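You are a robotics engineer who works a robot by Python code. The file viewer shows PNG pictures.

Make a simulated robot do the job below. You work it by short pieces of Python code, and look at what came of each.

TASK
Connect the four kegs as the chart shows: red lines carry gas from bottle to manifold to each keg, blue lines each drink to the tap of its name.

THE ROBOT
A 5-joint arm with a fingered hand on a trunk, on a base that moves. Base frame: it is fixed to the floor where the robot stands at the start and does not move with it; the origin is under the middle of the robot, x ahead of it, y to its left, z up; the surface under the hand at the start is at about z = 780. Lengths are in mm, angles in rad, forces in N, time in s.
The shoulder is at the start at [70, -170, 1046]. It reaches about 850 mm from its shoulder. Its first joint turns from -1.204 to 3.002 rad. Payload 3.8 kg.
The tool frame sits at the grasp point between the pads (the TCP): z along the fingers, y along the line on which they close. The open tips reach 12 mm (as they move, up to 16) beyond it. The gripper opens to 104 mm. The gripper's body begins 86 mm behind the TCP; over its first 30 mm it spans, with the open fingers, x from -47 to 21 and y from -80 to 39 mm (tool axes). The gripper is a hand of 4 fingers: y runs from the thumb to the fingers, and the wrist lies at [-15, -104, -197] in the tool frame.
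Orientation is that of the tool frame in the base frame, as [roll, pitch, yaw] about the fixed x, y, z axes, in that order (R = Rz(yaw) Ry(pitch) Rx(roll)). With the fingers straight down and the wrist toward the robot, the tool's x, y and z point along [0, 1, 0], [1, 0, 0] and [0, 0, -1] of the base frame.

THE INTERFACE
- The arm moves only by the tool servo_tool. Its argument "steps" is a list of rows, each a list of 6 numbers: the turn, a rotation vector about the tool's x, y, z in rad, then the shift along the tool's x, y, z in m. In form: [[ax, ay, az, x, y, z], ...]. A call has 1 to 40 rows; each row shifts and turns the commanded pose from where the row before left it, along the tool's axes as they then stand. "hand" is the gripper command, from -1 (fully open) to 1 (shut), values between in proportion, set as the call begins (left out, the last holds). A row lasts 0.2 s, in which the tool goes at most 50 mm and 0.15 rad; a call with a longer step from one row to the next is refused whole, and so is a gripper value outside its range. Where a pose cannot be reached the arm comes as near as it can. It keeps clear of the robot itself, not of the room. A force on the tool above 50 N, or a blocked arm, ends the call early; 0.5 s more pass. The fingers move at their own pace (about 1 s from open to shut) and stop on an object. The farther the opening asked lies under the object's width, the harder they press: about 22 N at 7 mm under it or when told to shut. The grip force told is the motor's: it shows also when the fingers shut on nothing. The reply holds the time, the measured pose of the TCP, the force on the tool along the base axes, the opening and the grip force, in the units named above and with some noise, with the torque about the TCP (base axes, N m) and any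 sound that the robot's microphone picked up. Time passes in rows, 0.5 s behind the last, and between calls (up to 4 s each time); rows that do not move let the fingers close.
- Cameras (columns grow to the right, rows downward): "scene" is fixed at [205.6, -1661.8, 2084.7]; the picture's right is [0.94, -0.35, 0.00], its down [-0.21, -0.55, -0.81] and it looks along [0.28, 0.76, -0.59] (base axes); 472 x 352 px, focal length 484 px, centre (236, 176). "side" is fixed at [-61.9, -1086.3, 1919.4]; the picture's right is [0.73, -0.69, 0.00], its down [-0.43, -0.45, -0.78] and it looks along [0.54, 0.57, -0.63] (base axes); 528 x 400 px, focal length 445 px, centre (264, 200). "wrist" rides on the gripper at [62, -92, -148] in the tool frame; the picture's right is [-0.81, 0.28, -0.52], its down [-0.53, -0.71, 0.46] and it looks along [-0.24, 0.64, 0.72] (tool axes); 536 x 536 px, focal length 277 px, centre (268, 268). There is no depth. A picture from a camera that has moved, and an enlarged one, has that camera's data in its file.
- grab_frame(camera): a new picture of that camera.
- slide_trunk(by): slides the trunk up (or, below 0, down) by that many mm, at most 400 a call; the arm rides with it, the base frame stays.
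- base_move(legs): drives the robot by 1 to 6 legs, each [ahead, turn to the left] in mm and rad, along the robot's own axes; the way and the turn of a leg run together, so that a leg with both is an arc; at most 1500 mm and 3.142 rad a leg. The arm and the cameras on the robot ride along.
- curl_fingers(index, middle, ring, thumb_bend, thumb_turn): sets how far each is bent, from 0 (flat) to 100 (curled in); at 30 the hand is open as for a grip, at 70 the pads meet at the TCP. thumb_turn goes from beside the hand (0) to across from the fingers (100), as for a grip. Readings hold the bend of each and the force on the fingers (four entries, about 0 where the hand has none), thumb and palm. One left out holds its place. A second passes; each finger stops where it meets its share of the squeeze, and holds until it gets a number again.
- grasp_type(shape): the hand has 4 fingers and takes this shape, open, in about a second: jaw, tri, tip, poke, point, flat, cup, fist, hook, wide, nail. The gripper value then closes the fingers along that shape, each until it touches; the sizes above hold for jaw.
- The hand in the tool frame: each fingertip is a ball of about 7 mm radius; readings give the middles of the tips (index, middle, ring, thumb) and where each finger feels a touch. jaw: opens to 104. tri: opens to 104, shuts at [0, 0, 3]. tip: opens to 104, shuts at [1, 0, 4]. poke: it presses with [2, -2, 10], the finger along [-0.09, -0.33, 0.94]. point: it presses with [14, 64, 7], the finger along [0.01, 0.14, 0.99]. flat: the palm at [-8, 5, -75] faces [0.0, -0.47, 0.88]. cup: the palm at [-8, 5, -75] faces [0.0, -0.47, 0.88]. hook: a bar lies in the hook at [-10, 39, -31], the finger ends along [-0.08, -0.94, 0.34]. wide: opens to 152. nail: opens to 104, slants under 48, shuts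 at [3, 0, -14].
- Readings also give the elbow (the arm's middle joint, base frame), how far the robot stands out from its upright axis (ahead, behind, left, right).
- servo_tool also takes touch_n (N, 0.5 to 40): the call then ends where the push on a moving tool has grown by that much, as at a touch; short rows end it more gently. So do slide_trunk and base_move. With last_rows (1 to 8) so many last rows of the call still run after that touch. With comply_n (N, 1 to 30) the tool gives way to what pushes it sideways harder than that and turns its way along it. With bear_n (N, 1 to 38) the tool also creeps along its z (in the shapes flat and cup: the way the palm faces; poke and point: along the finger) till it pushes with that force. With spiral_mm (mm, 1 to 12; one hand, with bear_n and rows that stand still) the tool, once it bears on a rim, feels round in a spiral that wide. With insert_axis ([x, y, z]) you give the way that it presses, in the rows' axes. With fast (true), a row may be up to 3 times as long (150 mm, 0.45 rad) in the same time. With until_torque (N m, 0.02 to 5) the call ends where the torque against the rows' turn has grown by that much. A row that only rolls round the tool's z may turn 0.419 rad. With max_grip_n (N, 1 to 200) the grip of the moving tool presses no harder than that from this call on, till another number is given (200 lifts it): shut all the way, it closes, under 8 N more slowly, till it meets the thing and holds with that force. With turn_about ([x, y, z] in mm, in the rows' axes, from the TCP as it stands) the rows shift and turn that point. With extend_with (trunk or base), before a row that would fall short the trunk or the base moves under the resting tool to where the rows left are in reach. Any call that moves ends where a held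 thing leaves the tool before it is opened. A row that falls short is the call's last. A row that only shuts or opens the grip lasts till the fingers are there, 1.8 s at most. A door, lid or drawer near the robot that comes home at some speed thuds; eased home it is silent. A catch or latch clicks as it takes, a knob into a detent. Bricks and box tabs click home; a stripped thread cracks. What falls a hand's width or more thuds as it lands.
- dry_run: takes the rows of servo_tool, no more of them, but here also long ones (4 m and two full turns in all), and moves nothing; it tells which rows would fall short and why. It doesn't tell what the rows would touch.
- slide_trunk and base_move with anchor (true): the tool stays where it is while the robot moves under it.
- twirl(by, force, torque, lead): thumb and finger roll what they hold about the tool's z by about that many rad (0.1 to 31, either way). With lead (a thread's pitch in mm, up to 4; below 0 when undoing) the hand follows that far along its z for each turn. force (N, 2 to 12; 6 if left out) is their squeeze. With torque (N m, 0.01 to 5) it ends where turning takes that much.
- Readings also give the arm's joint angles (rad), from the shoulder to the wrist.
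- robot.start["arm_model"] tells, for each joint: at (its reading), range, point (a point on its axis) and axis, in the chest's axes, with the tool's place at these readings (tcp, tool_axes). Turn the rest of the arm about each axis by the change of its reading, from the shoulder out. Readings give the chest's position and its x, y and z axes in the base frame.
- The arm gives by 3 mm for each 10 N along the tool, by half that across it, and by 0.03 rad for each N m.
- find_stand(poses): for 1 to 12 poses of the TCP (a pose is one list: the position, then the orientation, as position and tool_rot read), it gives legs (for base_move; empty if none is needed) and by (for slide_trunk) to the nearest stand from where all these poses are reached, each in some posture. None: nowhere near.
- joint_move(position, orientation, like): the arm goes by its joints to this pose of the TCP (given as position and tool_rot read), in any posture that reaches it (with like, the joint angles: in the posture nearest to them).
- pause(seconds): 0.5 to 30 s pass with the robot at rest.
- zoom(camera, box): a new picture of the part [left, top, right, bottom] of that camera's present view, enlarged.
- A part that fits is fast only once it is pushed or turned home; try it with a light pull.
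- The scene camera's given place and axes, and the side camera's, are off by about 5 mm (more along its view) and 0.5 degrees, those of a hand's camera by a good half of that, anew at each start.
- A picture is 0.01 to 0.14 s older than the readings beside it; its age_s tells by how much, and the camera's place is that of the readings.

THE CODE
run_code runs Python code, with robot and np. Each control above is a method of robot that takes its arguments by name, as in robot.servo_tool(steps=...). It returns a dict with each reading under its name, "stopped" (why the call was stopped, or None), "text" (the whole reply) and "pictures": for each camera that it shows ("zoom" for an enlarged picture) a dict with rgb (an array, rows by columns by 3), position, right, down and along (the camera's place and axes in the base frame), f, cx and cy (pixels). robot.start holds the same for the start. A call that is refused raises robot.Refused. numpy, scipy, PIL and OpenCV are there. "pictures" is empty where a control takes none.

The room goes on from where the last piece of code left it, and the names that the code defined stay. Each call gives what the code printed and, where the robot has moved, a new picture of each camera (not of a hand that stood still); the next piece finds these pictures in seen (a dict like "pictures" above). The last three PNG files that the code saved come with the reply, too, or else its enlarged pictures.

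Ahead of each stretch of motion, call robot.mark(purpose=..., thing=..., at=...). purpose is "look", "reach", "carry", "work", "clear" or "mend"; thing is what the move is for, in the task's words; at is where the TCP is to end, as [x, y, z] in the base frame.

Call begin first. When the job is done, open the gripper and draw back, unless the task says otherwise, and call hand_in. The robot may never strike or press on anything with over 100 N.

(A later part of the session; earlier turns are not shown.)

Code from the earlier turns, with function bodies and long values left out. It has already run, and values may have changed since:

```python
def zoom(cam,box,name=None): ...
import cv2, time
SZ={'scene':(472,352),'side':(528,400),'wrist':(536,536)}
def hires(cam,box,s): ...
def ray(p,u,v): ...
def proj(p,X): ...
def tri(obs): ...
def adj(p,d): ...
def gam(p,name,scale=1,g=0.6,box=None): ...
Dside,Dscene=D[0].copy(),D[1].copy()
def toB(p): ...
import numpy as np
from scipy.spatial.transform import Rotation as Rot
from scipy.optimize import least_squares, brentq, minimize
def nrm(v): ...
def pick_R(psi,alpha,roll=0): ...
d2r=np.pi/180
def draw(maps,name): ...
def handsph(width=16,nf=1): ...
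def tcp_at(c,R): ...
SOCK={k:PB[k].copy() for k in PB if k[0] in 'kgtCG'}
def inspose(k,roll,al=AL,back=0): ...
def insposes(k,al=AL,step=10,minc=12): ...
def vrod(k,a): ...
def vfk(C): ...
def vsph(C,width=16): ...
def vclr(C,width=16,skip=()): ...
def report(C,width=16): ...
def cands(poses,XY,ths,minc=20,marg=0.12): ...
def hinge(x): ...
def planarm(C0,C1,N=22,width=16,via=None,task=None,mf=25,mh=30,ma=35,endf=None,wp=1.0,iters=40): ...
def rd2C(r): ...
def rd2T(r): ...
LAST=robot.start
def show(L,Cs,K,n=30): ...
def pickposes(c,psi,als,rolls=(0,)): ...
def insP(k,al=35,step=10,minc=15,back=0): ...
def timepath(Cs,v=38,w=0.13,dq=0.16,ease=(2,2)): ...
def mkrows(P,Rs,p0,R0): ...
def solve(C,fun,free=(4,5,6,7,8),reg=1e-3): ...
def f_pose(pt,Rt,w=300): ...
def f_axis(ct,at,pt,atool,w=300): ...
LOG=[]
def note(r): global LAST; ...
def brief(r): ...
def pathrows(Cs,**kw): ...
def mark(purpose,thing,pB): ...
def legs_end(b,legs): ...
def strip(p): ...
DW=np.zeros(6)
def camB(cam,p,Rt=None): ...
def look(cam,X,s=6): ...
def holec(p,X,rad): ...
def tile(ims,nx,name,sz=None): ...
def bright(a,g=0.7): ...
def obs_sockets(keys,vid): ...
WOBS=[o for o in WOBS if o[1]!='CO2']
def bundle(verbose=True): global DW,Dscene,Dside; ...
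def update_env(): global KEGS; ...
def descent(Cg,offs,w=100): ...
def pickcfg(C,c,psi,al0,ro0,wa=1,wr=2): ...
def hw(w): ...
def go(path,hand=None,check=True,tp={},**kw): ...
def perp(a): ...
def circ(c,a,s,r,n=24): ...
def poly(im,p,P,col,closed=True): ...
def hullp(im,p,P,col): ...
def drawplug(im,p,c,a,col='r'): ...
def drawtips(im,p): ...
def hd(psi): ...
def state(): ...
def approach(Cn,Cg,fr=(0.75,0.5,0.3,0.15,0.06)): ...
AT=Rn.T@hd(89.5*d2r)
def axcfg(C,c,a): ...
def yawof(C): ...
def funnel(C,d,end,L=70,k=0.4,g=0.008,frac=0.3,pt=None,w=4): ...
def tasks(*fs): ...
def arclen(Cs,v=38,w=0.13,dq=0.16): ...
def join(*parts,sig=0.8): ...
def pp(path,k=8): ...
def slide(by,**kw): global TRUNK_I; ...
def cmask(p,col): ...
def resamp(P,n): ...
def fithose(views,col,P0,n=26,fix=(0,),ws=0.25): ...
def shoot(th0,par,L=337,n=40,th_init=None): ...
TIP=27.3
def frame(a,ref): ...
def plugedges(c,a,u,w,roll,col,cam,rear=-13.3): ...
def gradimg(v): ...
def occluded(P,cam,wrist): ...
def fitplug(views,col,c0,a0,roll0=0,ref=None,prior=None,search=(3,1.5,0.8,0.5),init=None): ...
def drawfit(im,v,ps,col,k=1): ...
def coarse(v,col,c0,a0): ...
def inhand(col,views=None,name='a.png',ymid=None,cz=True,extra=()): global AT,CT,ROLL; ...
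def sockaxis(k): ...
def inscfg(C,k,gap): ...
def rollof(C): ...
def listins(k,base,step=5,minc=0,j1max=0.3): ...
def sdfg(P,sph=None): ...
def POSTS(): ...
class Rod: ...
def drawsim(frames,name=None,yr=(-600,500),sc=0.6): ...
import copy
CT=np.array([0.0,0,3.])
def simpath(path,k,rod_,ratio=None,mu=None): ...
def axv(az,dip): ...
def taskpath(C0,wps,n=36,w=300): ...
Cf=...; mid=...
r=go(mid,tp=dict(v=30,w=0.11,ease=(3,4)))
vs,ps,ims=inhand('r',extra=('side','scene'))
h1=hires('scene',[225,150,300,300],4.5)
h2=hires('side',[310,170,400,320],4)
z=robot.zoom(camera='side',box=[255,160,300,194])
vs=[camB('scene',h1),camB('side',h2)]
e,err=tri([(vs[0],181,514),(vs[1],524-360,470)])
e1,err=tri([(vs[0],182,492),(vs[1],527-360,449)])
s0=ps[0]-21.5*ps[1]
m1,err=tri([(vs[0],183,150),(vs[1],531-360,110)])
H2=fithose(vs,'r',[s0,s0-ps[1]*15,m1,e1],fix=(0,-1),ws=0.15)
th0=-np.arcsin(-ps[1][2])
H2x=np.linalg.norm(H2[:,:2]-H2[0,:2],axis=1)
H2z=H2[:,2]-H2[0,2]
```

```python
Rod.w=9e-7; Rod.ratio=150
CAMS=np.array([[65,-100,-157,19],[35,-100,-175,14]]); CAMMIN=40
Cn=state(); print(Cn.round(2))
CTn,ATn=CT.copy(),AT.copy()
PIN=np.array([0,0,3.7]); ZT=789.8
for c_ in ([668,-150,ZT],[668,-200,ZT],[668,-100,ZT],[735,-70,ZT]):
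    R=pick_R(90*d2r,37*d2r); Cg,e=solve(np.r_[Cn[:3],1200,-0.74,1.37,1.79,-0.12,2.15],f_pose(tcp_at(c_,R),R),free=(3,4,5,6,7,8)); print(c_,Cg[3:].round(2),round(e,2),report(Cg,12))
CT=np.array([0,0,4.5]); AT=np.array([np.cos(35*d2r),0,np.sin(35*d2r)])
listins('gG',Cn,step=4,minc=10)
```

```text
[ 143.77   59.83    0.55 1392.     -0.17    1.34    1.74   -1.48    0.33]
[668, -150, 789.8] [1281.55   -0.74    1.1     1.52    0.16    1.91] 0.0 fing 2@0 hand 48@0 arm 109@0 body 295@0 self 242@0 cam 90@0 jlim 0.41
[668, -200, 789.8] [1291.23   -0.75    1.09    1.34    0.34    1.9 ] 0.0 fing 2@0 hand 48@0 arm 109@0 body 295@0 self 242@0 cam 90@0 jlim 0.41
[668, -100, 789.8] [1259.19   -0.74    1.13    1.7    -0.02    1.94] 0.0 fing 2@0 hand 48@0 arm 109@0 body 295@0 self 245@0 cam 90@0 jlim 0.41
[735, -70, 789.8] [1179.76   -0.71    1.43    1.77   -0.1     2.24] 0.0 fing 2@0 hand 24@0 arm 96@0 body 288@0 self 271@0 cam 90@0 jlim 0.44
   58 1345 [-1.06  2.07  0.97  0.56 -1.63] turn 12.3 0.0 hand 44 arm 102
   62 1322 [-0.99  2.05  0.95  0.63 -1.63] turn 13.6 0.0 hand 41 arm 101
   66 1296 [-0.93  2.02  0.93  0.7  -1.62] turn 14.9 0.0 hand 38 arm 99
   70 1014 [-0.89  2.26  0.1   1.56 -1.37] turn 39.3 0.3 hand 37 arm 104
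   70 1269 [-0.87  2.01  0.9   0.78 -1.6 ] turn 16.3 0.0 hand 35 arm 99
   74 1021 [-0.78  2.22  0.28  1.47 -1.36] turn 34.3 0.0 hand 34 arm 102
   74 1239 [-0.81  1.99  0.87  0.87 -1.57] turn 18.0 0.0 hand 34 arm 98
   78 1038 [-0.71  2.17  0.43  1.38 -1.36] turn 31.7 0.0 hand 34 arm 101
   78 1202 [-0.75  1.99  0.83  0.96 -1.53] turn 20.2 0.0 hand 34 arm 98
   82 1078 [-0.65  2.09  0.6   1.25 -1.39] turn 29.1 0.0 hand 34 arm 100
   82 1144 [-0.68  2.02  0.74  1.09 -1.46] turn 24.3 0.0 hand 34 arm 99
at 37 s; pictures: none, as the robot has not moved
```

```python
for t in (38,42,46,50):
    b=np.r_[Cn[:2],t*d2r]; print('== heading',t)
    for c_ in ([668,-150,ZT],[668,-70,ZT],[735,-70,ZT]):
        R=pick_R(90*d2r,36*d2r); Cg,e=solve(np.r_[b,1330,-0.7,1.0,1.3,0.2,1.9],f_pose(tcp_at(c_,R),R),free=(3,4,5,6,7,8)); print(c_,Cg[3:].round(2),round(e,2))
    listins('gG',b,step=10,minc=10)
    print('keg'); listins('kGg',b,step=15,minc=10)
```

```text
== heading 38
[668, -150, 789.8] [1337.91   -0.7     0.93    1.29    0.28    1.81] 0.0
[668, -70, 789.8] [1310.23   -0.7     0.94    1.59   -0.02    1.82] 0.0
[735, -70, 789.8] [1248.15   -0.7     1.19    1.6    -0.03    2.07] 0.0
   60 1376 [-1.05  1.89  0.93  0.56 -1.71] turn 15.8 0.0 hand 43 arm 100
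   70 1330 [-0.91  1.82  0.86  0.74 -1.7 ] turn 18.7 0.0 hand 35 arm 97
   80 1019 [-0.79  2.1   0.07  1.61 -1.37] turn 47.8 15.0 hand 34 arm 101
   80 1278 [-0.77  1.78  0.79  0.92 -1.65] turn 22.8 0.0 hand 34 arm 96
   90 1037 [-0.58  1.99  0.35  1.47 -1.34] turn 36.6 15.8 hand 34 arm 101
   90 1213 [-0.63  1.76  0.7   1.1  -1.56] turn 35.8 0.0 hand 34 arm 97
keg
   -75 1305 [-0.12  1.11  1.8  -1.44  0.35] turn -7.2 0.0 hand 69 arm 142
   -60 1337 [-0.42  1.29  1.82 -1.12  0.57] turn -15.6 0.7 hand 71 arm 169
   0 1443 [-0.51  1.14  1.14  0.51 -0.07] turn 10.6 0.0 hand 75 arm 152
   15 1386 [-0.58  1.31  1.04  0.84 -0.04] turn 8.4 0.0 hand 72 arm 126
   30 860 [-0.22  2.08  0.34  1.85  0.69] turn -6.0 0.0 hand 61 arm 70
   30 1310 [-0.62  1.47  0.9   1.2  -0.02] turn 5.8 0.0 hand 62 arm 110
   45 1012 [-0.38  1.88  0.46  1.9   0.32] turn -2.6 0.0 hand 53 arm 104
   45 1173 [-0.57  1.69  0.66  1.66  0.06] turn 1.7 0.0 hand 53 arm 106
== heading 42
[668, -150, 789.8] [1369.86   -0.65    0.84    1.11    0.38    1.76] 0.0
[668, -70, 789.8] [1354.78   -0.65    0.82    1.4     0.1     1.74] 0.0
[735, -70, 789.8] [1289.74   -0.67    1.06    1.46    0.05    1.98] 0.0
   0 1473 [ 0.28  0.89  1.06 -1.31  2.27] turn -4.1 0.0 hand 41 arm 102
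   60 1396 [-1.05  1.79  0.89  0.56 -1.75] turn 17.8 0.0 hand 43 arm 100
   70 1357 [-0.92  1.72  0.82  0.75 -1.74] turn 19.9 0.0 hand 35 arm 96
   80 1313 [-0.78  1.67  0.73  0.93 -1.71] turn 23.0 0.0 hand 34 arm 95
   90 1031 [-0.66  1.96  0.11  1.61 -1.36] turn 31.7 21.7 hand 34 arm 101
   90 1261 [-0.65  1.65  0.64  1.1  -1.64] turn 30.9 0.0 hand 34 arm 96
   100 1047 [-0.47  1.86  0.3   1.52 -1.32] turn 23.1 22.7 hand 39 arm 102
   100 1198 [-0.51  1.65  0.56  1.26 -1.53] turn 45.4 8.1 hand 41 arm 98
keg
   -90 1292 [-0.02  1.1   1.7  -1.67  0.41] turn -5.2 0.0 hand 70 arm 120
   -75 1348 [-0.31  1.17  1.74 -1.35  0.56] turn -12.2 0.0 hand 69 arm 145
   -60 1364 [-0.96  1.71  1.78 -1.09  1.28] turn -22.4 0.0 hand 71 arm 176
   0 1478 [-0.48  1.05  0.97  0.61 -0.13] turn 9.5 0.0 hand 75 arm 153
   15 1415 [-0.58  1.22  0.92  0.91 -0.09] turn 8.1 0.0 hand 72 arm 127
   30 1338 [-0.63  1.39  0.79  1.26 -0.07] turn 5.9 0.0 hand 62 arm 111
   45 1215 [-0.62  1.59  0.57  1.69 -0.02] turn 2.5 0.0 hand 53 arm 106
== heading 46
[668, -150, 789.8] [1398.52   -0.59    0.76    0.91    0.5     1.72] 0.0
[668, -70, 789.8] [1397.97   -0.58    0.72    1.17    0.24    1.68] 0.0
[735, -70, 789.8] [1330.55   -0.63    0.94    1.28    0.16    1.9 ] 0.0
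   -10 1418 [ 0.16  1.02  1.2  -1.48  2.29] turn -5.2 0.0 hand 34 arm 98
   60 1413 [-1.05  1.69  0.84  0.58 -1.79] turn 19.6 0.0 hand 43 arm 99
   70 1378 [-0.92  1.62  0.75  0.77 -1.79] turn 20.6 0.0 hand 35 arm 96
   80 1338 [-0.79  1.58  0.65  0.96 -1.75] turn 22.4 0.0 hand 34 arm 94
   90 1290 [-0.66  1.56  0.54  1.15 -1.69] turn 27.1 0.0 hand 34 arm 95
   100 1053 [-0.53  1.82  0.11  1.63 -1.35] turn 16.4 23.2 hand 36 arm 101
   100 1233 [-0.52  1.55  0.44  1.31 -1.59] turn 44.3 0.0 hand 41 arm 97
   110 1067 [-0.37  1.74  0.22  1.58 -1.32] turn 12.5 24.1 hand 41 arm 104
   110 1166 [-0.37  1.58  0.35  1.45 -1.46] turn 43.8 15.4 hand 38 arm 102
keg
   -90 1354 [-0.19  1.1   1.6  -1.55  0.59] turn -10.1 0.0 hand 70 arm 122
   -75 1381 [-0.53  1.26  1.69 -1.25  0.8 ] turn -21.7 0.0 hand 69 arm 152
   15 1438 [-0.56  1.15  0.77  0.99 -0.12] turn 7.8 0.0 hand 72 arm 128
   30 1358 [-0.63  1.32  0.67  1.33 -0.1 ] turn 5.9 0.0 hand 62 arm 111
   45 1236 [-0.64  1.51  0.45  1.75 -0.06] turn 2.6 0.0 hand 53 arm 106
== heading 50
[668, -150, 789.8] [1421.08   -0.52    0.7     0.68    0.64    1.7 ] 0.0
[668, -70, 789.8] [1436.27   -0.49    0.63    0.9     0.4     1.63] 0.0
[735, -70, 789.8] [1368.92   -0.57    0.84    1.08    0.28    1.84] 0.0
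   -70 939 [-0.13  1.91  1.41 -1.79  1.77] turn 10.7 0.0 hand 36 arm 7
   -30 1273 [ 0.04  1.29  1.4  -1.77  2.18] turn -10.0 0.0 hand 33 arm 99
   -20 1382 [ 0.03  1.13  1.26 -1.58  2.33] turn -6.2 0.0 hand 33 arm 97
   -10 1478 [ 0.07  0.99  1.04 -1.33  2.41] turn -4.7 0.0 hand 34 arm 96
   60 1427 [-1.05  1.6   0.78  0.6  -1.82] turn 20.7 0.0 hand 43 arm 99
   70 1395 [-0.92  1.53  0.67  0.8  -1.82] turn 20.4 0.0 hand 35 arm 95
   80 1355 [-0.79  1.5   0.55  1.01 -1.79] turn 20.9 0.0 hand 34 arm 93
   90 1304 [-0.66  1.48  0.42  1.22 -1.72] turn 23.4 0.0 hand 34 arm 94
   100 1240 [-0.52  1.5   0.28  1.41 -1.61] turn 32.0 0.0 hand 41 arm 96
keg
   -90 1400 [-0.31  1.09  1.5  -1.45  0.72] turn -16.8 0.0 hand 70 arm 124
   -75 1409 [-0.52  1.18  1.59 -1.29  0.84] turn -25.4 0.6 hand 69 arm 143
   15 1455 [-0.54  1.09  0.61  1.09 -0.15] turn 7.4 0.0 hand 72 arm 128
   30 1371 [-0.63  1.25  0.53  1.41 -0.13] turn 5.6 0.0 hand 62 arm 111
   45 1239 [-0.65  1.46  0.3   1.85 -0.07] turn 2.1 0.0 hand 53 arm 107
at 37 s; pictures: none, as the robot has not moved
```

```python
CT35,AT35=CT.copy(),AT.copy()
HF=1270.
Cg,*inf=pickcfg(np.r_[Cn[:3],HF,-0.74,1.1,1.6,0.1,1.92],np.array([668,-125,ZT]),90*d2r,37,0,wa=1,wr=3); print(Cg[3:].round(2),np.round(inf,1))
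dd=descent(Cg,[np.array(o) for o in ([0,-1,3],[0,-5,9],[0,-13,16],[0,-22,26],[0,-28,42])])
Rg=vfk(Cg)[1][0]
for C in dd: print(C[4:].round(2),(Rot.from_matrix(vfk(C)[1][0]@Rg.T).as_rotvec()/d2r).round(1))
Chi=dd[-1].copy(); Chi[3]=Cn[3]
CT,AT=CTn,np.array([np.cos(-15*d2r),0,np.sin(-15*d2r)])
mid,cost=planarm(Cn,Chi,N=20,mf=50,mh=55,task=lambda p,R,s:np.c_[2*hinge(p[:,0]-(835-400*np.minimum(s,0.4)))]); pp(mid)
rod1=Rod(H2,337); p,R=[x[0] for x in vfk(Cn)[:2]]; rod1.rest(p+R@CT,R@AT,n=10)
fr=rod1.follow(np.vstack([mid,dd[-1]]),CT,AT,rec=7); print(rod1.end())
pg,Rg=[x[0] for x in vfk(Cg)[:2]]
c0=rod1.X[0]; a0=nrm(rod1.X[0]-rod1.X[1])
for t in np.linspace(0,1,25): rod1.step(c0*(1-t)+t*(pg+Rg@CT35),nrm(a0*(1-t)+t*hd(np.pi/2)))
fr.append((rod1.X.copy(),None)); o1=drawsim(fr,yr=(-650,50))
CT,AT=CT35,Rg.T@hd(np.pi/2)
Cw,e=inscfg(np.r_[Cn[:3],HF,-0.87,2.01,0.9,0.78,-1.6],'gG',25); print(Cw[4:],rollof(Cw))
up=descent(Cg,[np.array([0,0,z]) for z in (5,12,25,40)])
mid2,cost=planarm(up[-1],Cw,N=22,mf=45,mh=45); path2=join(Cg,up,mid2); pp(path2,12)
fr,rd=simpath(path2,'gG',rod1); o2=drawsim(fr,yr=(-650,50)); tile([o1,o2],2,'a.png')
```

```text
[1270.     -0.75    1.12    1.61    0.07    1.94] [37.2  0.6  0.   0. ]
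[-0.76  1.14  1.61  0.08  1.96] [0.  0.7 0.5]
[-0.79  1.19  1.6   0.12  2.01] [0.3 2.2 1.7]
[-0.82  1.25  1.56  0.2   2.06] [1.3 4.1 3.7]
[-0.83  1.29  1.5   0.34  2.11] [3.5 5.9 6.5]
[-0.84  1.33  1.43  0.5   2.15] [ 6.8  7.6 10. ]
fing 56@16 hand 61@17 arm 176@19 body 295@0 self 260@8 cam 90@19 jlim 0.29 rows 21
[[   0  830 -334 1188   -4   56  -82   10  -94  -33  -17  134  174 -148   33]
 [   3  771 -301 1094  -15   64  -75   13  -89  -44  -42  131  190 -149   55]
 [   5  729 -278 1037  -21   73  -65   14  -82  -56  -57  129  199 -142   71]
 [   8  682 -242  967  -28   87  -41   14  -62  -77  -74  127  203 -118   97]
 [  11  674 -206  923  -30   95   -7   11  -30  -95  -83  130  193  -79  128]
 [  14  675 -175  906  -25   91   34    1    9 -100  -86  133  176  -31  160]
 [  16  674 -162  915  -17   79   59   -8   35  -93  -86  133  162    2  182]
 [  19  667 -152  952    2   52   86  -22   67  -71  -84  133  143   50  215]]
(array([ 782., -485.,  788.]), array([ 0.46, -0.89,  0.08]))
[-0.63701877  1.75796656  1.04688524  0.81298234 -1.61808191] 88.97929223419158
fing 2@0 hand 43@23 arm 99@63 body 295@0 self 245@0 cam 90@141 jlim 0.32 rows 37
[[   0  668 -125  789    0  100    0   -1   60  -80  -75  112  161    7  194]
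 [  13  669 -119  837  -28   96    4  -21   60  -77  -82  136  155   38  201]
 [  26  677 -109  857  -56   82  -12  -17   49  -85  -79  141  153   52  166]
 [  38  692 -104  880  -71   62  -33   -6   42  -91  -75  146  150   65  135]
 [  51  714 -101  908  -71   40  -58   12   39  -91  -71  151  146   79  100]
 [  64  739 -100  939  -55   21  -81   31   42  -85  -68  157  141   91   65]
 [  77  767 -102  971  -27    9  -96   50   48  -72  -64  162  135  101   28]
 [  90  799 -110 1001   10    1  -99   64   55  -54  -62  166  129  105  -10]
 [ 103  833 -124 1028   47   -5  -88   72   61  -33  -62  169  123  104  -49]
 [ 115  862 -141 1050   75   -8  -66   73   66  -16  -62  172  116  100  -85]
 [ 128  889 -163 1069   94   -7  -33   69   73   -4  -62  174  110   92 -124]
 [ 141  912 -185 1084  100    0    0   61   80   -1  -64  176  105   81 -162]]
(array([ 747., -221.,  806.]), array([-0.17, -0.43, -0.89]))
at 37 s; pictures: a.png
```

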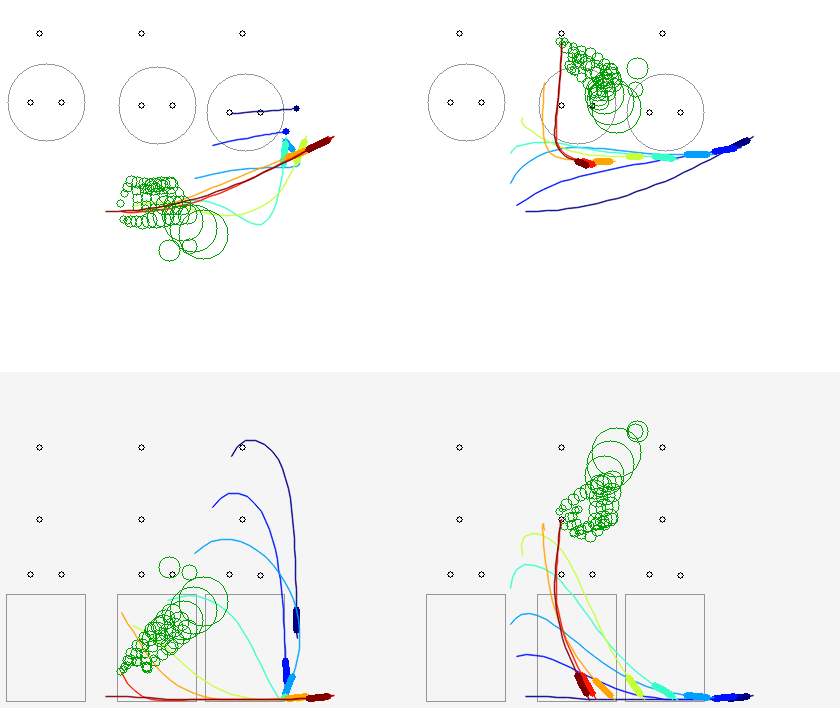

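```python
_p=toB(robot.start['pictures']['wrist']); _ps,_Rs=rd2T(robot.start)
MOUNT_R=_Rs.T@np.array([_p['right'],_p['down'],_p['along']]).T; MOUNT_p=_Rs.T@(_p['position']-_ps); print(MOUNT_p,MOUNT_R.round(4))
def toolpose(v):
    q=v['raw']; M=np.array([q['right'],q['down'],q['along']]).T; R=Rot.from_matrix(M@MOUNT_R.T).as_matrix(); return q['position']-R@MOUNT_p,R
p,R=rd2T(LAST); print(p)
v=look('wrist',p+R@(CTn+ATn*10),5); print(toolpose(v)[0],Rot.from_matrix(toolpose(v)[1]@R.T).as_rotvec())
v2=look('wrist',p+R@(CTn+ATn*10),5); print(toolpose(v2)[0],Rot.from_matrix(toolpose(v2)[1]@R.T).as_rotvec())
print(vfk(state())[0])
tile([bright(v['rgb']),bright(v2['rgb'])],2,'a.png')
```

```text
[  62.1640098   -94.21356684 -149.3064289 ] [[-0.811  -0.5318 -0.2436]
 [ 0.2744 -0.7139  0.6442]
 [-0.5166  0.4557  0.725 ]]
[ 831.01499587 -328.5483475  1188.9       ]
[ 830.38596503 -329.33027962 1190.34525628] [-0.00178889 -0.00140382  0.00047826]
[ 830.38596503 -329.33027962 1190.34525628] [-0.00178889 -0.00140382  0.00047826]
[[ 830.46436747 -328.78578946 1189.20311215]]
at 41 s; pictures: a.png
```

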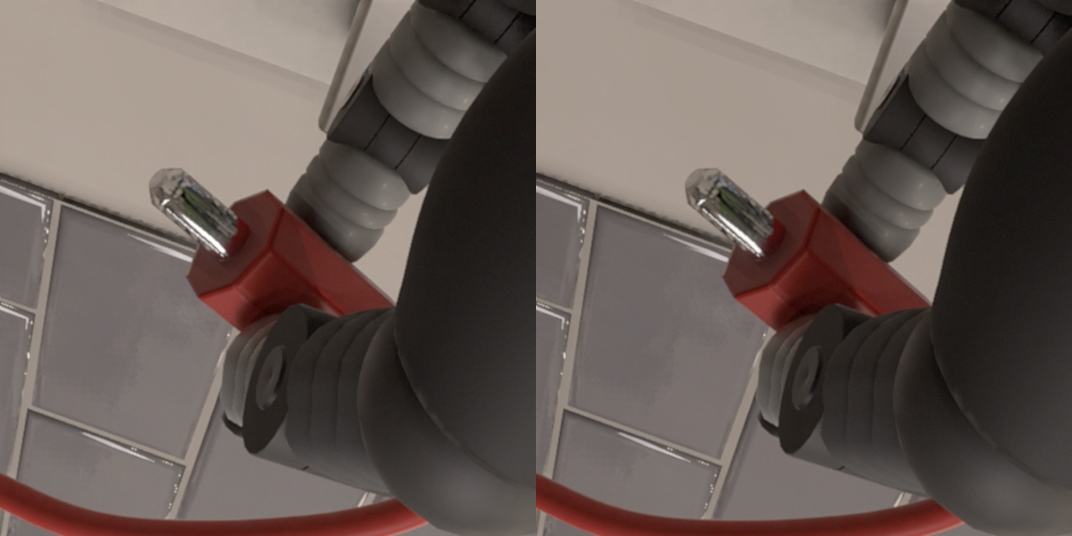

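```python
Ms=[]
for vid in ('w0','w1','w2'):
    o=[o for o in WOBS if o[0]==vid][0]; Ms.append(o[5].T@np.array([o[2]['right'],o[2]['down'],o[2]['along']]).T)
q=v['raw']; Ms.append(vfk(state())[1][0].T@np.array([q['right'],q['down'],q['along']]).T)
MOUNT_R=Rot.from_matrix(np.array(Ms)).mean().as_matrix(); MOUNT_p=np.array([62,-92,-148.]); print([Rot.from_matrix(m@MOUNT_R.T).as_rotvec().round(4) for m in Ms])
_pc={}
def pose():
    if _pc.get('n')!=len(LOG):
        pf,Rf=[x[0] for x in vfk(state())[:2]]; p,R=rd2T(LAST)
        _pc.update(n=len(LOG),T=(0.7*pf+0.3*p,Rot.from_matrix(np.array([Rf,Rf,R])).mean().as_matrix()))
    return _pc['T']
def wristpose(z):
    p,R=pose(); M=R@MOUNT_R; q=dict(z); q.update(position=p+R@MOUNT_p,right=M[:,0],down=M[:,1],along=M[:,2]); b=adj(q,np.r_[R@DW[:3],R@DW[3:]]); b['raw']=strip(q); return b
def camB(cam,p):
    if cam=='side': return toB(adj(p,Dside))
    if cam=='scene': return toB(adj(p,Dscene))
    return wristpose(p)
def look(cam,X,s=6):
    W_,H_=SZ[cam]; u,v=proj(camB(cam,robot.start['pictures'][cam]),X); w,h=W_/s,H_/s
    l=float(np.clip(u-w/2,0,W_-w)); t=float(np.clip(v-h/2,0,H_-h))
    return camB(cam,zoom(cam,[l,t,l+w,t+h]))
def inhand(col,name='a.png',ymid=-0.4,cz=True,extra=(),prior=None):
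    global CT,AT,ROLL
    p,R=pose(); v=look('wrist',p+R@(CT+AT*10),5)
    vs=[v]+[look(cm,p+R@(CT+AT*14),12) for cm in extra]
    c0=CT.copy(); c0[1]=ymid; a0=AT.copy(); a0[1]=0; a0=nrm(a0)
    c0,a0=coarse(v,col,p+R@c0,R@a0) if cz else (p+R@c0,R@a0)
    ps,x,sd,cost=min([fitplug(vs,col,c0,a0,ro,search=(1.5,1,0.6,0.4),prior=prior) for ro in (-0.2,0,0.2)],key=lambda o:o[3])
    CT=R.T@(ps[0]-p); AT=R.T@ps[1]; ROLL=ps[4]
    print('plug in hand: c',CT.round(1),'slant %.1f yaw %.1f roll %.0f'%(np.degrees(np.arctan2(AT[2],AT[0])),np.degrees(np.arcsin(AT[1])),ROLL/d2r),'tip',(CT+TIP*AT).round(1),'sd',sd.round(2),'cost',round(cost,2))
    ims=[]
    for v_ in vs:
        im=bright(v_['rgb']); drawfit(im,v_,ps,col); ims.append(im)
    if name: tile(ims,len(ims),name)
    return vs,ps,ims
def slant(al): return np.array([np.cos(al*d2r),0,np.sin(al*d2r)])
CT,AT=np.array([0,-0.4,4.]),slant(-13)
vs,ps,ims=inhand('r',name='b.png'); 
vs,ps,ims=inhand('r',extra=('side','scene'))
Cn=state()
mid,cost=planarm(Cn,Chi,N=20,mf=50,mh=55,task=lambda p,R,s:np.c_[2*hinge(p[:,0]-(835-400*np.minimum(s,0.4))),1.5*hinge(1190-260*s-p[:,2])]); pp(mid)
```

```text
[array([-0.0001,  0.0006, -0.0004]), array([0.0006, 0.0003, 0.0007]), array([-0.0017,  0.0019,  0.0002]), array([ 0.0012, -0.0028, -0.0006])]
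plug in hand: c [ 2.2 -0.3  3.4] slant -17.9 yaw -0.1 roll 5 tip [28.2 -0.4 -5. ] sd [0.99 0.57 0.75 0.03 0.05 0.02] cost 0.02
plug in hand: c [ 2.9 -0.2  3.5] slant -20.3 yaw -1.5 roll 6 tip [28.5 -1.  -5.9] sd [0.27 0.2  0.19 0.01 0.01 0.03] cost 0.02
fing 62@19 hand 65@19 arm 176@19 body 295@0 self 232@9 cam 90@19 jlim 0.12 rows 22
[[   0  831 -331 1185   -8   63  -77   10  -94  -33  -17  134  174 -148   33]
 [   3  771 -259 1144  -18   67  -72   20  -89  -40  -37  137  205 -161   51]
 [   5  730 -211 1116  -28   72  -64   28  -82  -50  -49  138  223 -162   65]
 [   8  682 -144 1075  -43   81  -41   34  -61  -72  -63  140  239 -148   89]
 [  11  674  -88 1033  -52   85   -8   31  -30  -90  -71  145  233 -111  119]
 [  14  676  -61  987  -49   80   35   12    7  -99  -78  146  210  -57  152]
 [  16  676  -76  963  -35   69   63   -6   34  -94  -82  143  185  -14  177]
 [  19  668 -151  956    1   43   90  -22   67  -71  -84  133  143   50  215]]
at 41 s; pictures: b.png, a.png
```

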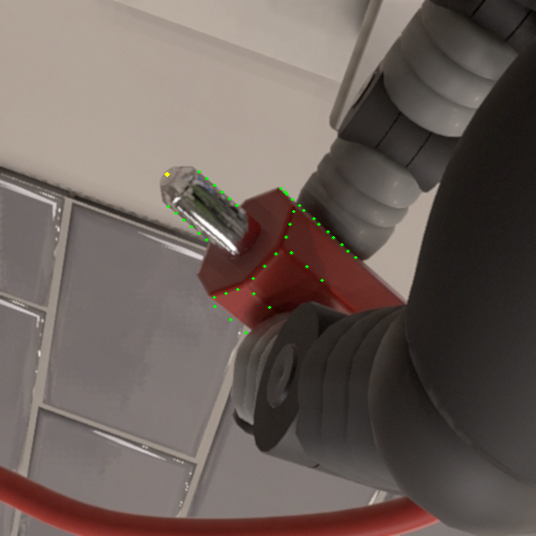

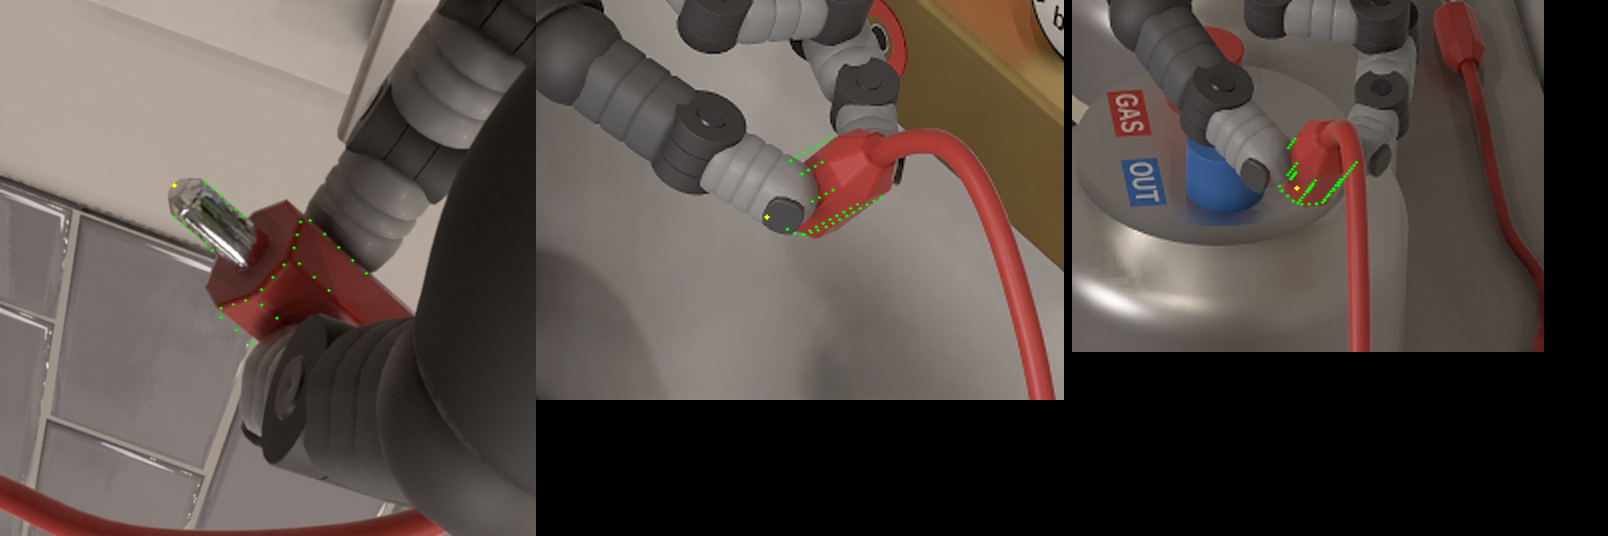

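```python
def rodtorque(s,c):
    X=s.X; N=len(X); g=(s.K@X.ravel()).reshape(N,3); d=np.diff(X,axis=0); ln=np.linalg.norm(d,axis=1); t=d/ln[:,None]
    f=2e-3*(ln-s.l)[:,None]*t; g[:-1]-=f; g[1:]+=f
    return -np.cross(X[:2]-c,g[:2]).sum(0)
def follow(s,path,CT,AT,hand=True,stepmm=4,rec=6):
    L=arclen(path,v=stepmm,w=0.03,dq=1); n=int(L[-1])+2; t=np.linspace(0,L[-1],n); Cs=np.array([np.interp(t,L,path[:,j]) for j in range(9)]).T
    p,R,Ph,rh=vsph(Cs,12)[:4]; out=[]; s.tq=[]
    for i in range(n):
        s.step(p[i]+R[i]@CT,R[i]@AT,np.c_[Ph[i],rh] if hand else None); s.tq.append(R[i].T@rodtorque(s,p[i]+R[i]@PIN))
        if i in np.linspace(0,n-1,rec).round().astype(int): out.append((s.X.copy(),np.c_[Ph[i],rh]))
    s.tq=np.array(s.tq); return out
Rod.follow=follow
rodn=Rod(H2,337); p,R=pose(); rodn.rest(p+R@CT,R@AT,n=20); MC=np.linalg.norm(rodtorque(rodn,p)); print(R.T@rodtorque(rodn,p),MC)
CTn,ATn=CT.copy(),AT.copy()
def simpath(path,k,rod_,ratio=None,mu=None,w=None):
    rd=copy.deepcopy(rod_)
    if ratio is not None: rd.m[-3]=ratio*rd.w
    if w is not None: rd.m*=w
    if mu is not None: rd.mu=mu
    Ci,e=inscfg(path[-1],k,-14); fr=rd.follow(np.vstack([path,Ci]),CT,AT,rec=7); a=sockaxis(k); tq=rd.tq[:,1]/MC
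    fr.append(rd.rest(SOCK[k]-13.3*a,a)); print('free end',rd.end(),'torque about y',tq[np.linspace(0,len(tq)-1,12).astype(int)].round(2)); return fr,rd
CT,AT=np.array([1.5,-0.4,4.5]),slant(37)
outs=[]
for seed in ([1.04,0.77,0.9,-1.6,1.8],[-0.87,2.01,0.9,0.78,-1.6]):
    Cw,e=inscfg(np.r_[Cn[:3],HF,seed],'gG',25); print(Cw[4:].round(2),e,rollof(Cw),rollof(inscfg(Cw,'gG',-14)[0]),report(inscfg(Cw,'gG',-14)[0]))
    mid2,cost=planarm(up[-1],Cw,N=22,mf=45,mh=45); path2=join(Cg,up,mid2); pp(path2,8)
    fr,rd=simpath(path2,'gG',rod1); outs.append(drawsim(fr,yr=(-650,50)))
tile(outs,2,'a.png')
```

```text
[ 0.00086917  0.04391983 -0.00077918] 0.04393534331234979
[ 0.58  0.87  1.55 -1.82  1.97] 0.0006243554500000972 2.840622321191567 8.09900160468941 fing 7@0 hand 52@0 arm 110@0 body 295@0 self 226@0 cam 90@0 jlim 0.30
fing 2@0 hand 44@19 arm 110@0 body 295@0 self 227@77 cam 90@11 jlim 0.18 rows 21
[[   0  668 -123  790    0  100    0   -1   60  -80  -75  112  161    7  194]
 [  11  680 -112  829   -9  100    4  -13   63  -77  -81  133  162   17  214]
 [  23  711  -90  841   10   99  -10    7   52  -85  -73  130  183  -30  211]
 [  34  732  -88  870   31   93  -21   24   36  -90  -63  125  200  -75  206]
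 [  46  754  -99  929   57   78  -26   40   18  -90  -44  117  215 -124  198]
 [  57  802 -122 1000   81   57  -16   54    6  -84  -12  106  212 -158  192]
 [  69  864 -156 1048   96   27   -3   59    2  -80   24   95  186 -174  193]
 [  80  912 -185 1084  100    0    0   60    4  -80   58   87  155 -182  197]]
free end (array([ 741., -252.,  808.]), array([-0.17, -0.19, -0.97])) torque about y [0.11 0.23 0.35 0.5  0.6  0.65 0.67 0.67 0.68 0.68 0.73 0.69]
[-0.63  1.75  1.05  0.82 -1.62] 0.00037172970922447944 89.32744836265397 72.01895210870025 fing 7@0 hand 41@0 arm 104@0 body 295@0 self 258@0 cam 90@0 jlim 0.31
fing 2@0 hand 44@33 arm 85@54 body 295@0 self 245@0 cam 79@44 jlim 0.32 rows 38
[[   0  668 -123  790    0  100    0   -1   60  -80  -75  112  161    7  194]
 [  21  665 -118  854  -49   87    0  -24   56  -79  -81  138  149   57  181]
 [  41  682 -121  905  -79   55  -28  -12   48  -87  -75  147  137   93  131]
 [  62  713 -126  968  -70   23  -67   13   52  -84  -67  158  126  124   78]
 [  82  752 -132 1018  -27   10  -96   39   63  -67  -63  165  116  139   21]
 [ 103  812 -146 1044   37    4  -93   64   68  -37  -62  169  110  130  -43]
 [ 123  866 -164 1063   84   -4  -55   69   72  -10  -63  172  107  109 -102]
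 [ 144  912 -185 1084  100    0    0   60   80   -1  -63  175  105   82 -162]]
free end (array([ 747., -226.,  807.]), array([-0.16, -0.37, -0.91])) torque about y [ 0.11  0.28  0.38  0.41  0.3   0.02 -0.32 -0.65 -0.83 -0.3  -0.04  0.28]
at 41 s; pictures: a.png
```

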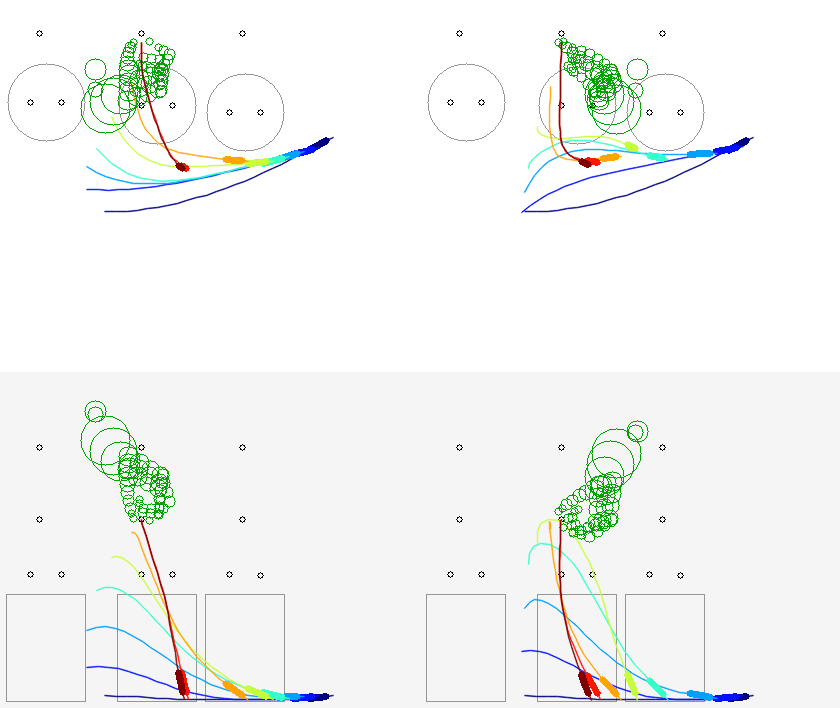

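```python
CT,AT=CTn.copy(),ATn.copy(); Cn=state()
mid,cost=planarm(Cn,Chi,N=20,mf=50,mh=55,task=lambda p,R,s:np.c_[2*hinge(p[:,0]-(835-400*np.minimum(s,0.4))),0.5*hinge(1190-300*s-p[:,2])]); pp(mid,5)
mark('mend','red line: pivot its plug back in the pinch',vfk(Cg)[0][0])
r=go(mid,tp=dict(v=30,w=0.12,ease=(3,3)))
r=slide(HF-state()[3])
p,R=pose(); print(p,R@AT)
vs,ps,ims=inhand('r')
h1=hires('scene',[170,170,290,320],4); h2=hires('side',[200,190,360,360],3.3); tile([bright(h1['rgb']),bright(h2['rgb'])],2,'b.png')
```

```text
fing 59@18 hand 63@18 arm 176@19 body 295@0 self 264@19 cam 90@19 jlim 0.26 rows 22
[[   0  831 -331 1185   -8   63  -77   10  -94  -33  -17  134  174 -148   33]
 [   5  728 -251 1098  -23   71  -67   18  -87  -46  -51  136  213 -163   65]
 [  10  675 -174 1008  -38   88  -28   23  -55  -81  -75  138  223 -127  107]
 [  14  676 -131  943  -37   89   29    8   -4 -100  -85  140  197  -58  152]
 [  19  668 -151  956    1   43   90  -22   67  -71  -84  133  143   50  215]]
t 46.0 stop None | p [ 667.6 -159.   957.4] F [-0.1 -0.1  0.2] T [0.0, 0.02, 0.03] w 12.3 gf 9.8 | base [143.8  60.3] 31.45 h 1394.0 q [-0.84   1.325  1.422  0.504  2.142] | model err [-0.5 -1.6  0.2] [-0.001 -0.003 -0.   ]
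    {'touch': [[1.0, 7.7, 4.5], None, None, [0.5, -7.0, 3.1]], "joints allow a turn about the tool's z of": [0.0, 0.0]}
   rows 25 miss [-1.3 -3.5  1.1] [-0.05 -0.2   0.03] dq [ 2.003 -0.001 -0.004 -0.007  0.008 -0.005]
t 47.9 stop None | p [ 668.1 -156.7  835.7] F [ 0.5  0.8 -0.1] T [-0.04, 0.0, 0.01] w 12.2 gf 10.0 | base [141.1  61.4] 31.44 h 1271.8 q [-0.84   1.326  1.424  0.499  2.14 ] | model err [ 2.4 -0.4  0.9] [-0.    -0.001  0.001]
    {'touch': [[0.8, 8.4, 3.0], None, None, [0.8, -6.7, 2.5]]}
[ 668.09577997 -157.30979288  835.5387058 ] [0.00908744 0.43773645 0.89905741]
plug in hand: c [ 2.5 -0.3  2.4] slant -7.4 yaw 1.7 roll 9 tip [29.6  0.5 -1.1] sd [0.75 0.57 0.82 0.03 0.05 0.02] cost 0.03
at 49 s; pictures: scene, wrist, side, a.png, b.png
```

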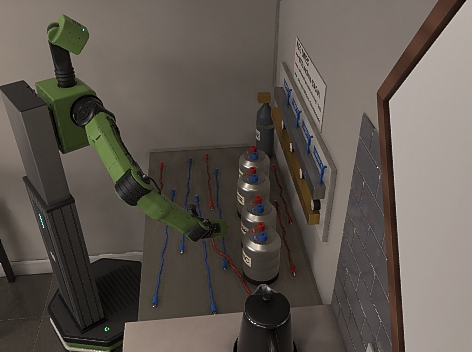

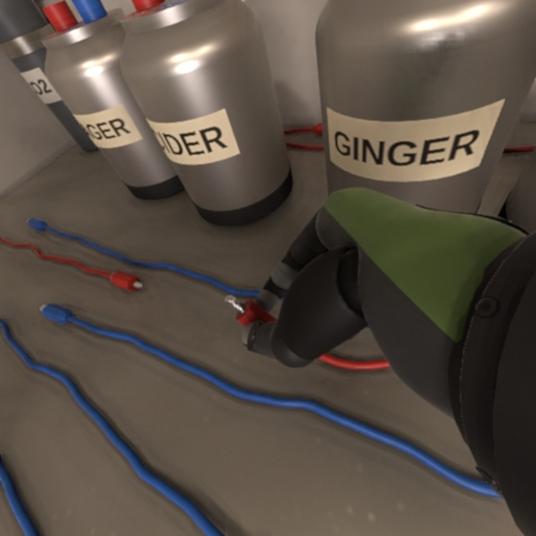

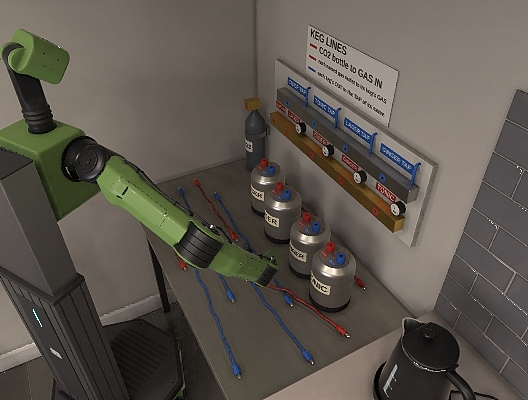

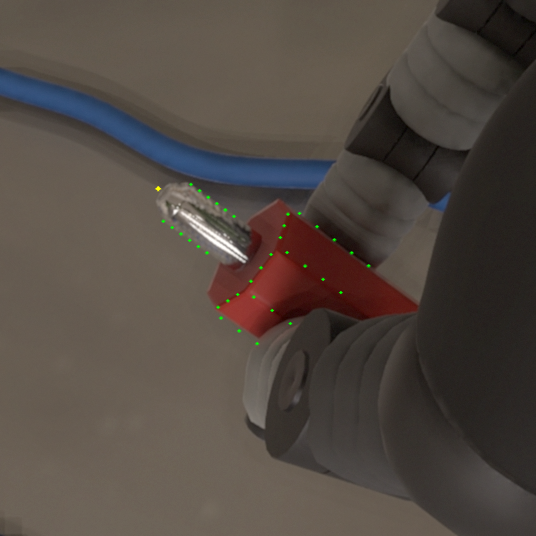

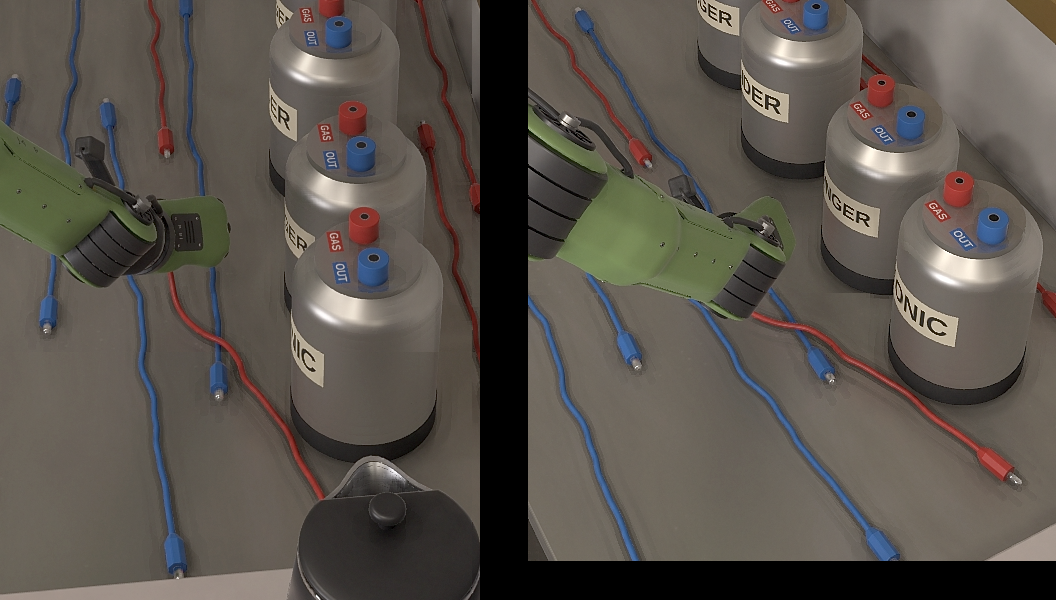

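```python
Cn=state(); print(Cn.round(2))
Cg,*inf=pickcfg(np.r_[Cn[:4],Cg[4:]],np.array([668,-128,789.3]),90*d2r,41,0,wa=1,wr=3); print(Cg[3:].round(2),np.round(inf,1),report(Cg,12))
dd=descent(Cg,[np.array(o) for o in ([0,-1,3],[0,-5,9],[0,-13,16],[0,-22,26])])
path=join(Cn,dd[::-1],Cg,sig=0.2)
r=go(path,tp=dict(v=8,w=0.06),touch_n=6); print(r['finger forces'],r.get('touch'))
p,R=pose(); print(p+R@PIN)
AT=R.T@hd(np.pi/2); AT[1]=0
vs,ps,ims=inhand('r'); print(ps[0],ps[1])
```

```text
[ 143.42   60.08    0.55 1272.49   -0.84    1.33    1.42    0.5     2.14]
[1272.49   -0.72    1.08    1.54    0.17    1.93] [40.6 -0.3  0.  -0. ] fing 2@0 hand 42@0 arm 99@0 body 295@0 self 240@0 cam 90@0 jlim 0.43
t 51.4 stop None | p [ 668.5 -131.5  791.6] F [ 0.1 -0.4  2.5] T [0.0, 0.02, 0.01] w 10.8 gf 16.5 | base [142.6  60.3] 31.45 h 1270.8 q [-0.728  1.084  1.543  0.182  1.937] | model err [ 1.7 -0.9 -0.3] [-0.001 -0.002 -0.   ]
    {'touch': [[1.1, 6.7, 2.9], None, None, [1.1, -9.4, 2.1]], "joints allow a turn about the tool's z of": [0.0, 0.0]}
   rows 9 miss [ 0.5 -1.1 -0.5] [0.17 0.17 0.31] dq [-1.691 -0.005  0.008 -0.001  0.01   0.009]
[9.2, 0.0, 0.1, 0.1, 9.6, 0.0] [[1.1, 6.7, 2.9], None, None, [1.1, -9.4, 2.1]]
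[ 667.91512245 -128.67675916  789.40492568]
plug in hand: c [ 0.2 -0.3  2.8] slant 44.0 yaw -0.5 roll 4 tip [19.8 -0.5 21.8] sd [0.48 0.56 0.88 0.03 0.04 0.02] cost 0.05
[ 667.6598626  -129.09304632  790.17192967] [-0.01496405  0.99832335 -0.05591577]
at 51 s; pictures: scene, wrist, side, a.png
```

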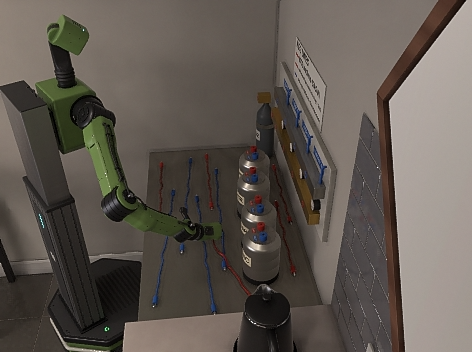

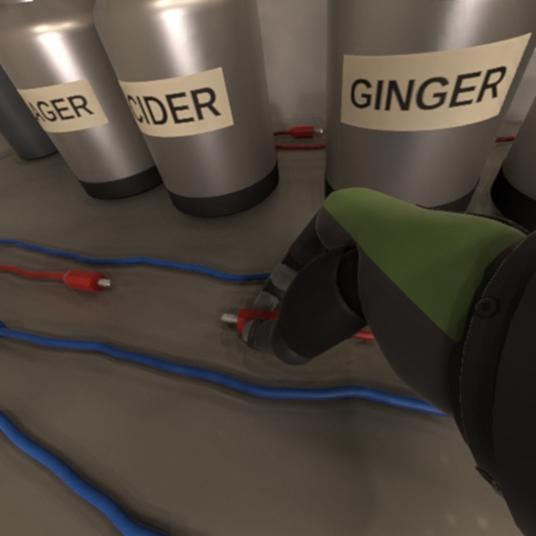

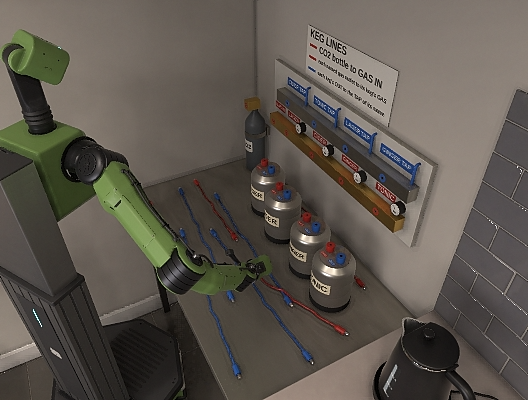

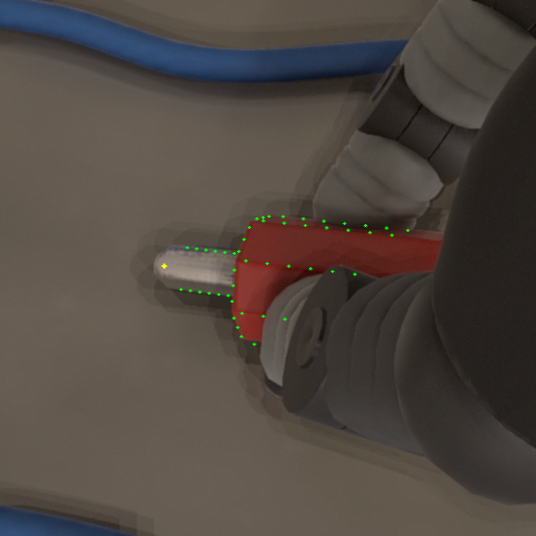

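```python
Cn=state(); CT=np.array([0.3,-0.5,2.9])
for al in (42,37,30):
    AT=slant(al); Cw,e=inscfg(np.r_[Cn[:4],0.58,0.87,1.55,-1.82,1.97],'gG',22); Ci,e2=inscfg(Cw,'gG',-14); print(al,Cw[4:].round(2),Ci[4:].round(2),round(e+e2,1),round(rollof(Cw)),round(rollof(Ci)),report(Ci,12))
AT=slant(38); Cw,e=inscfg(np.r_[Cn[:4],0.58,0.87,1.55,-1.82,1.97],'gG',22)
up=descent(Cn,[np.array([0.1*z,0.3*z,z]) for z in (5,12,25)])
mid2,cost=planarm(up[-1],Cw,N=22,mf=45,mh=45); path2=join(Cn,up,mid2); pp(path2,10)
fr,rd=simpath(path2,'gG',rod1); drawsim(fr,'a.png',yr=(-650,50))
```

```text
42 [ 0.52  0.89  1.58 -1.76  2.07] [ 0.66  0.84  1.39 -1.65  2.02] 0.0 3 8 fing 5@0 hand 60@0 arm 120@0 body 295@0 self 226@0 cam 90@0 jlim 0.35
37 [ 0.6   0.87  1.52 -1.81  1.97] [ 0.73  0.82  1.31 -1.7   1.93] 0.0 3 8 fing 5@0 hand 51@0 arm 108@0 body 295@0 self 226@0 cam 90@0 jlim 0.31
30 [ 0.7   0.84  1.42 -1.87  1.84] [ 0.85  0.8   1.19 -1.75  1.8 ] 0.0 5 10 fing 5@0 hand 36@0 arm 91@0 body 295@0 self 228@0 cam 90@0 jlim 0.26
fing 2@0 hand 42@0 arm 99@0 body 295@0 self 226@70 cam 90@13 jlim 0.21 rows 20
[[   0  667 -129  790   -1  100    5    0   65  -76  -73  108  154   18  194]
 [   8  690 -105  825    0  100    0   -3   62  -79  -75  124  167    2  208]
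 [  16  713  -90  841   12   99  -10    9   53  -84  -70  125  182  -30  208]
 [  24  728  -87  861   27   95  -18   20   42  -88  -64  123  195  -63  206]
 [  32  739  -91  890   42   87  -25   31   30  -90  -55  120  207  -96  202]
 [  41  759 -103  942   62   74  -27   43   15  -89  -38  114  216 -132  196]
 [  49  796 -120  995   79   58  -18   53    7  -85  -15  106  212 -156  192]
 [  57  839 -142 1031   91   40   -8   58    4  -81   10   98  198 -168  193]
 [  65  880 -165 1058   98   19   -2   61    3  -79   34   92  177 -175  195]
 [  73  915 -185 1084  100    0    0   62    4  -79   58   87  153 -180  199]]
free end (array([ 741., -251.,  808.]), array([-0.17, -0.18, -0.97])) torque about y [0.07 0.24 0.38 0.54 0.62 0.67 0.69 0.69 0.7  0.65 0.73 0.7 ]
at 51 s; pictures: a.png
```

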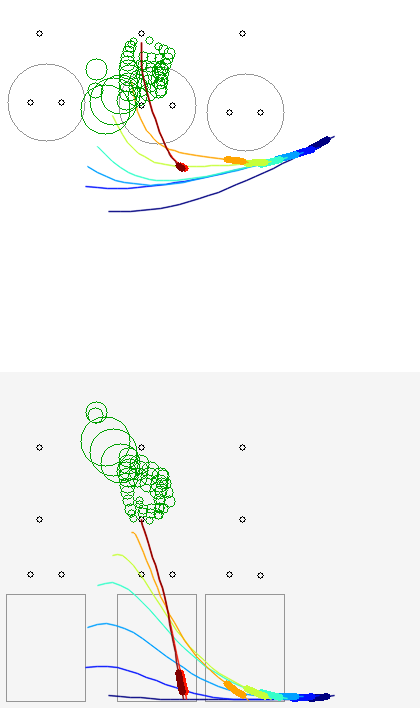

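```python
def sockmeas(v,k):
    uv=holec(v,SOCK[k],3.2 if (k[0] in 'gGC' or k[-1]=='g') else 4.2)
    if uv is None: return SOCK[k].copy(),None
    o,d=ray(v,*uv); return o+d*((SOCK[k]-o)@d),uv
def align(k,col,extra=('scene',),name='a.png',**kw):
    t0=time.time(); vs,ps,ims=inhand(col,name=None,extra=extra,**kw)
    vk=look('wrist',SOCK[k],6); S,uv=sockmeas(vk,k); im=bright(vk['rgb'])
    if uv: cv2.circle(im,(int(uv[0]),int(uv[1])),2,(0,255,0),-1)
    for v_,im_ in zip(vs+[vk],ims+[im]):
        u,v=proj(v_,SOCK[k]); cv2.drawMarker(im_,(int(u),int(v)),(0,255,255),cv2.MARKER_CROSS,7,1)
    tile(ims[:1]+[im]+ims[1:],len(ims)+1,name); a=sockaxis(k); tip=ps[0]+TIP*ps[1]
    print('hole seen - map',(S-SOCK[k]).round(1),'tip - hole',(tip-S).round(1),'axis',ps[1].round(3),'wall s',round(time.time()-t0,1))
    return S,vk,uv
mark('carry','red line to the GINGER gas outlet',vfk(inscfg(Cw,'gG',-14)[0])[0][0])
r=go(path2,tp=dict(v=30,w=0.12,ease=(2,4))); print(r['finger forces'],r.get('touch'))
S,vk,uv=align('gG','r',extra=('scene','side'))
```

```text
t 56.3 stop None | p [ 912.8 -186.7 1086.4] F [-0.7  0.3 -0.5] T [0.04, 0.03, 0.01] w 10.9 gf 9.5 | base [142.7  60.3] 31.45 h 1272.4 q [ 0.579  0.871  1.536 -1.803  1.99 ] | model err [ 1.9 -1.4  0. ] [-0.     0.    -0.001]
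    {'touch': [[1.6, 7.2, 2.6], None, None, [1.0, -8.8, 2.5]], "joints allow a turn about the tool's z of": [0.349, -0.175]}
   rows 22 miss [-0.4 -1.1  0.5] [-0.02  0.17 -0.23] dq [ 1.036 -0.002  0.     0.003 -0.006  0.003]
[8.2, 0.0, 0.0, 0.1, 8.0, 0.1] [[1.6, 7.2, 2.6], None, None, [1.0, -8.8, 2.5]]
plug in hand: c [ 0.4 -0.2  4.7] slant 28.5 yaw -0.9 roll -11 tip [24.4 -0.6 17.8] sd [0.17 0.21 0.33 0.01 0.02 0.04] cost 0.04
hole seen - map [-0.8 -1.3  0.2] tip - hole [-21.3   0.7   2.9] axis [ 0.987 -0.001  0.163] wall s 6.2
at 57 s; pictures: scene, wrist, side
```

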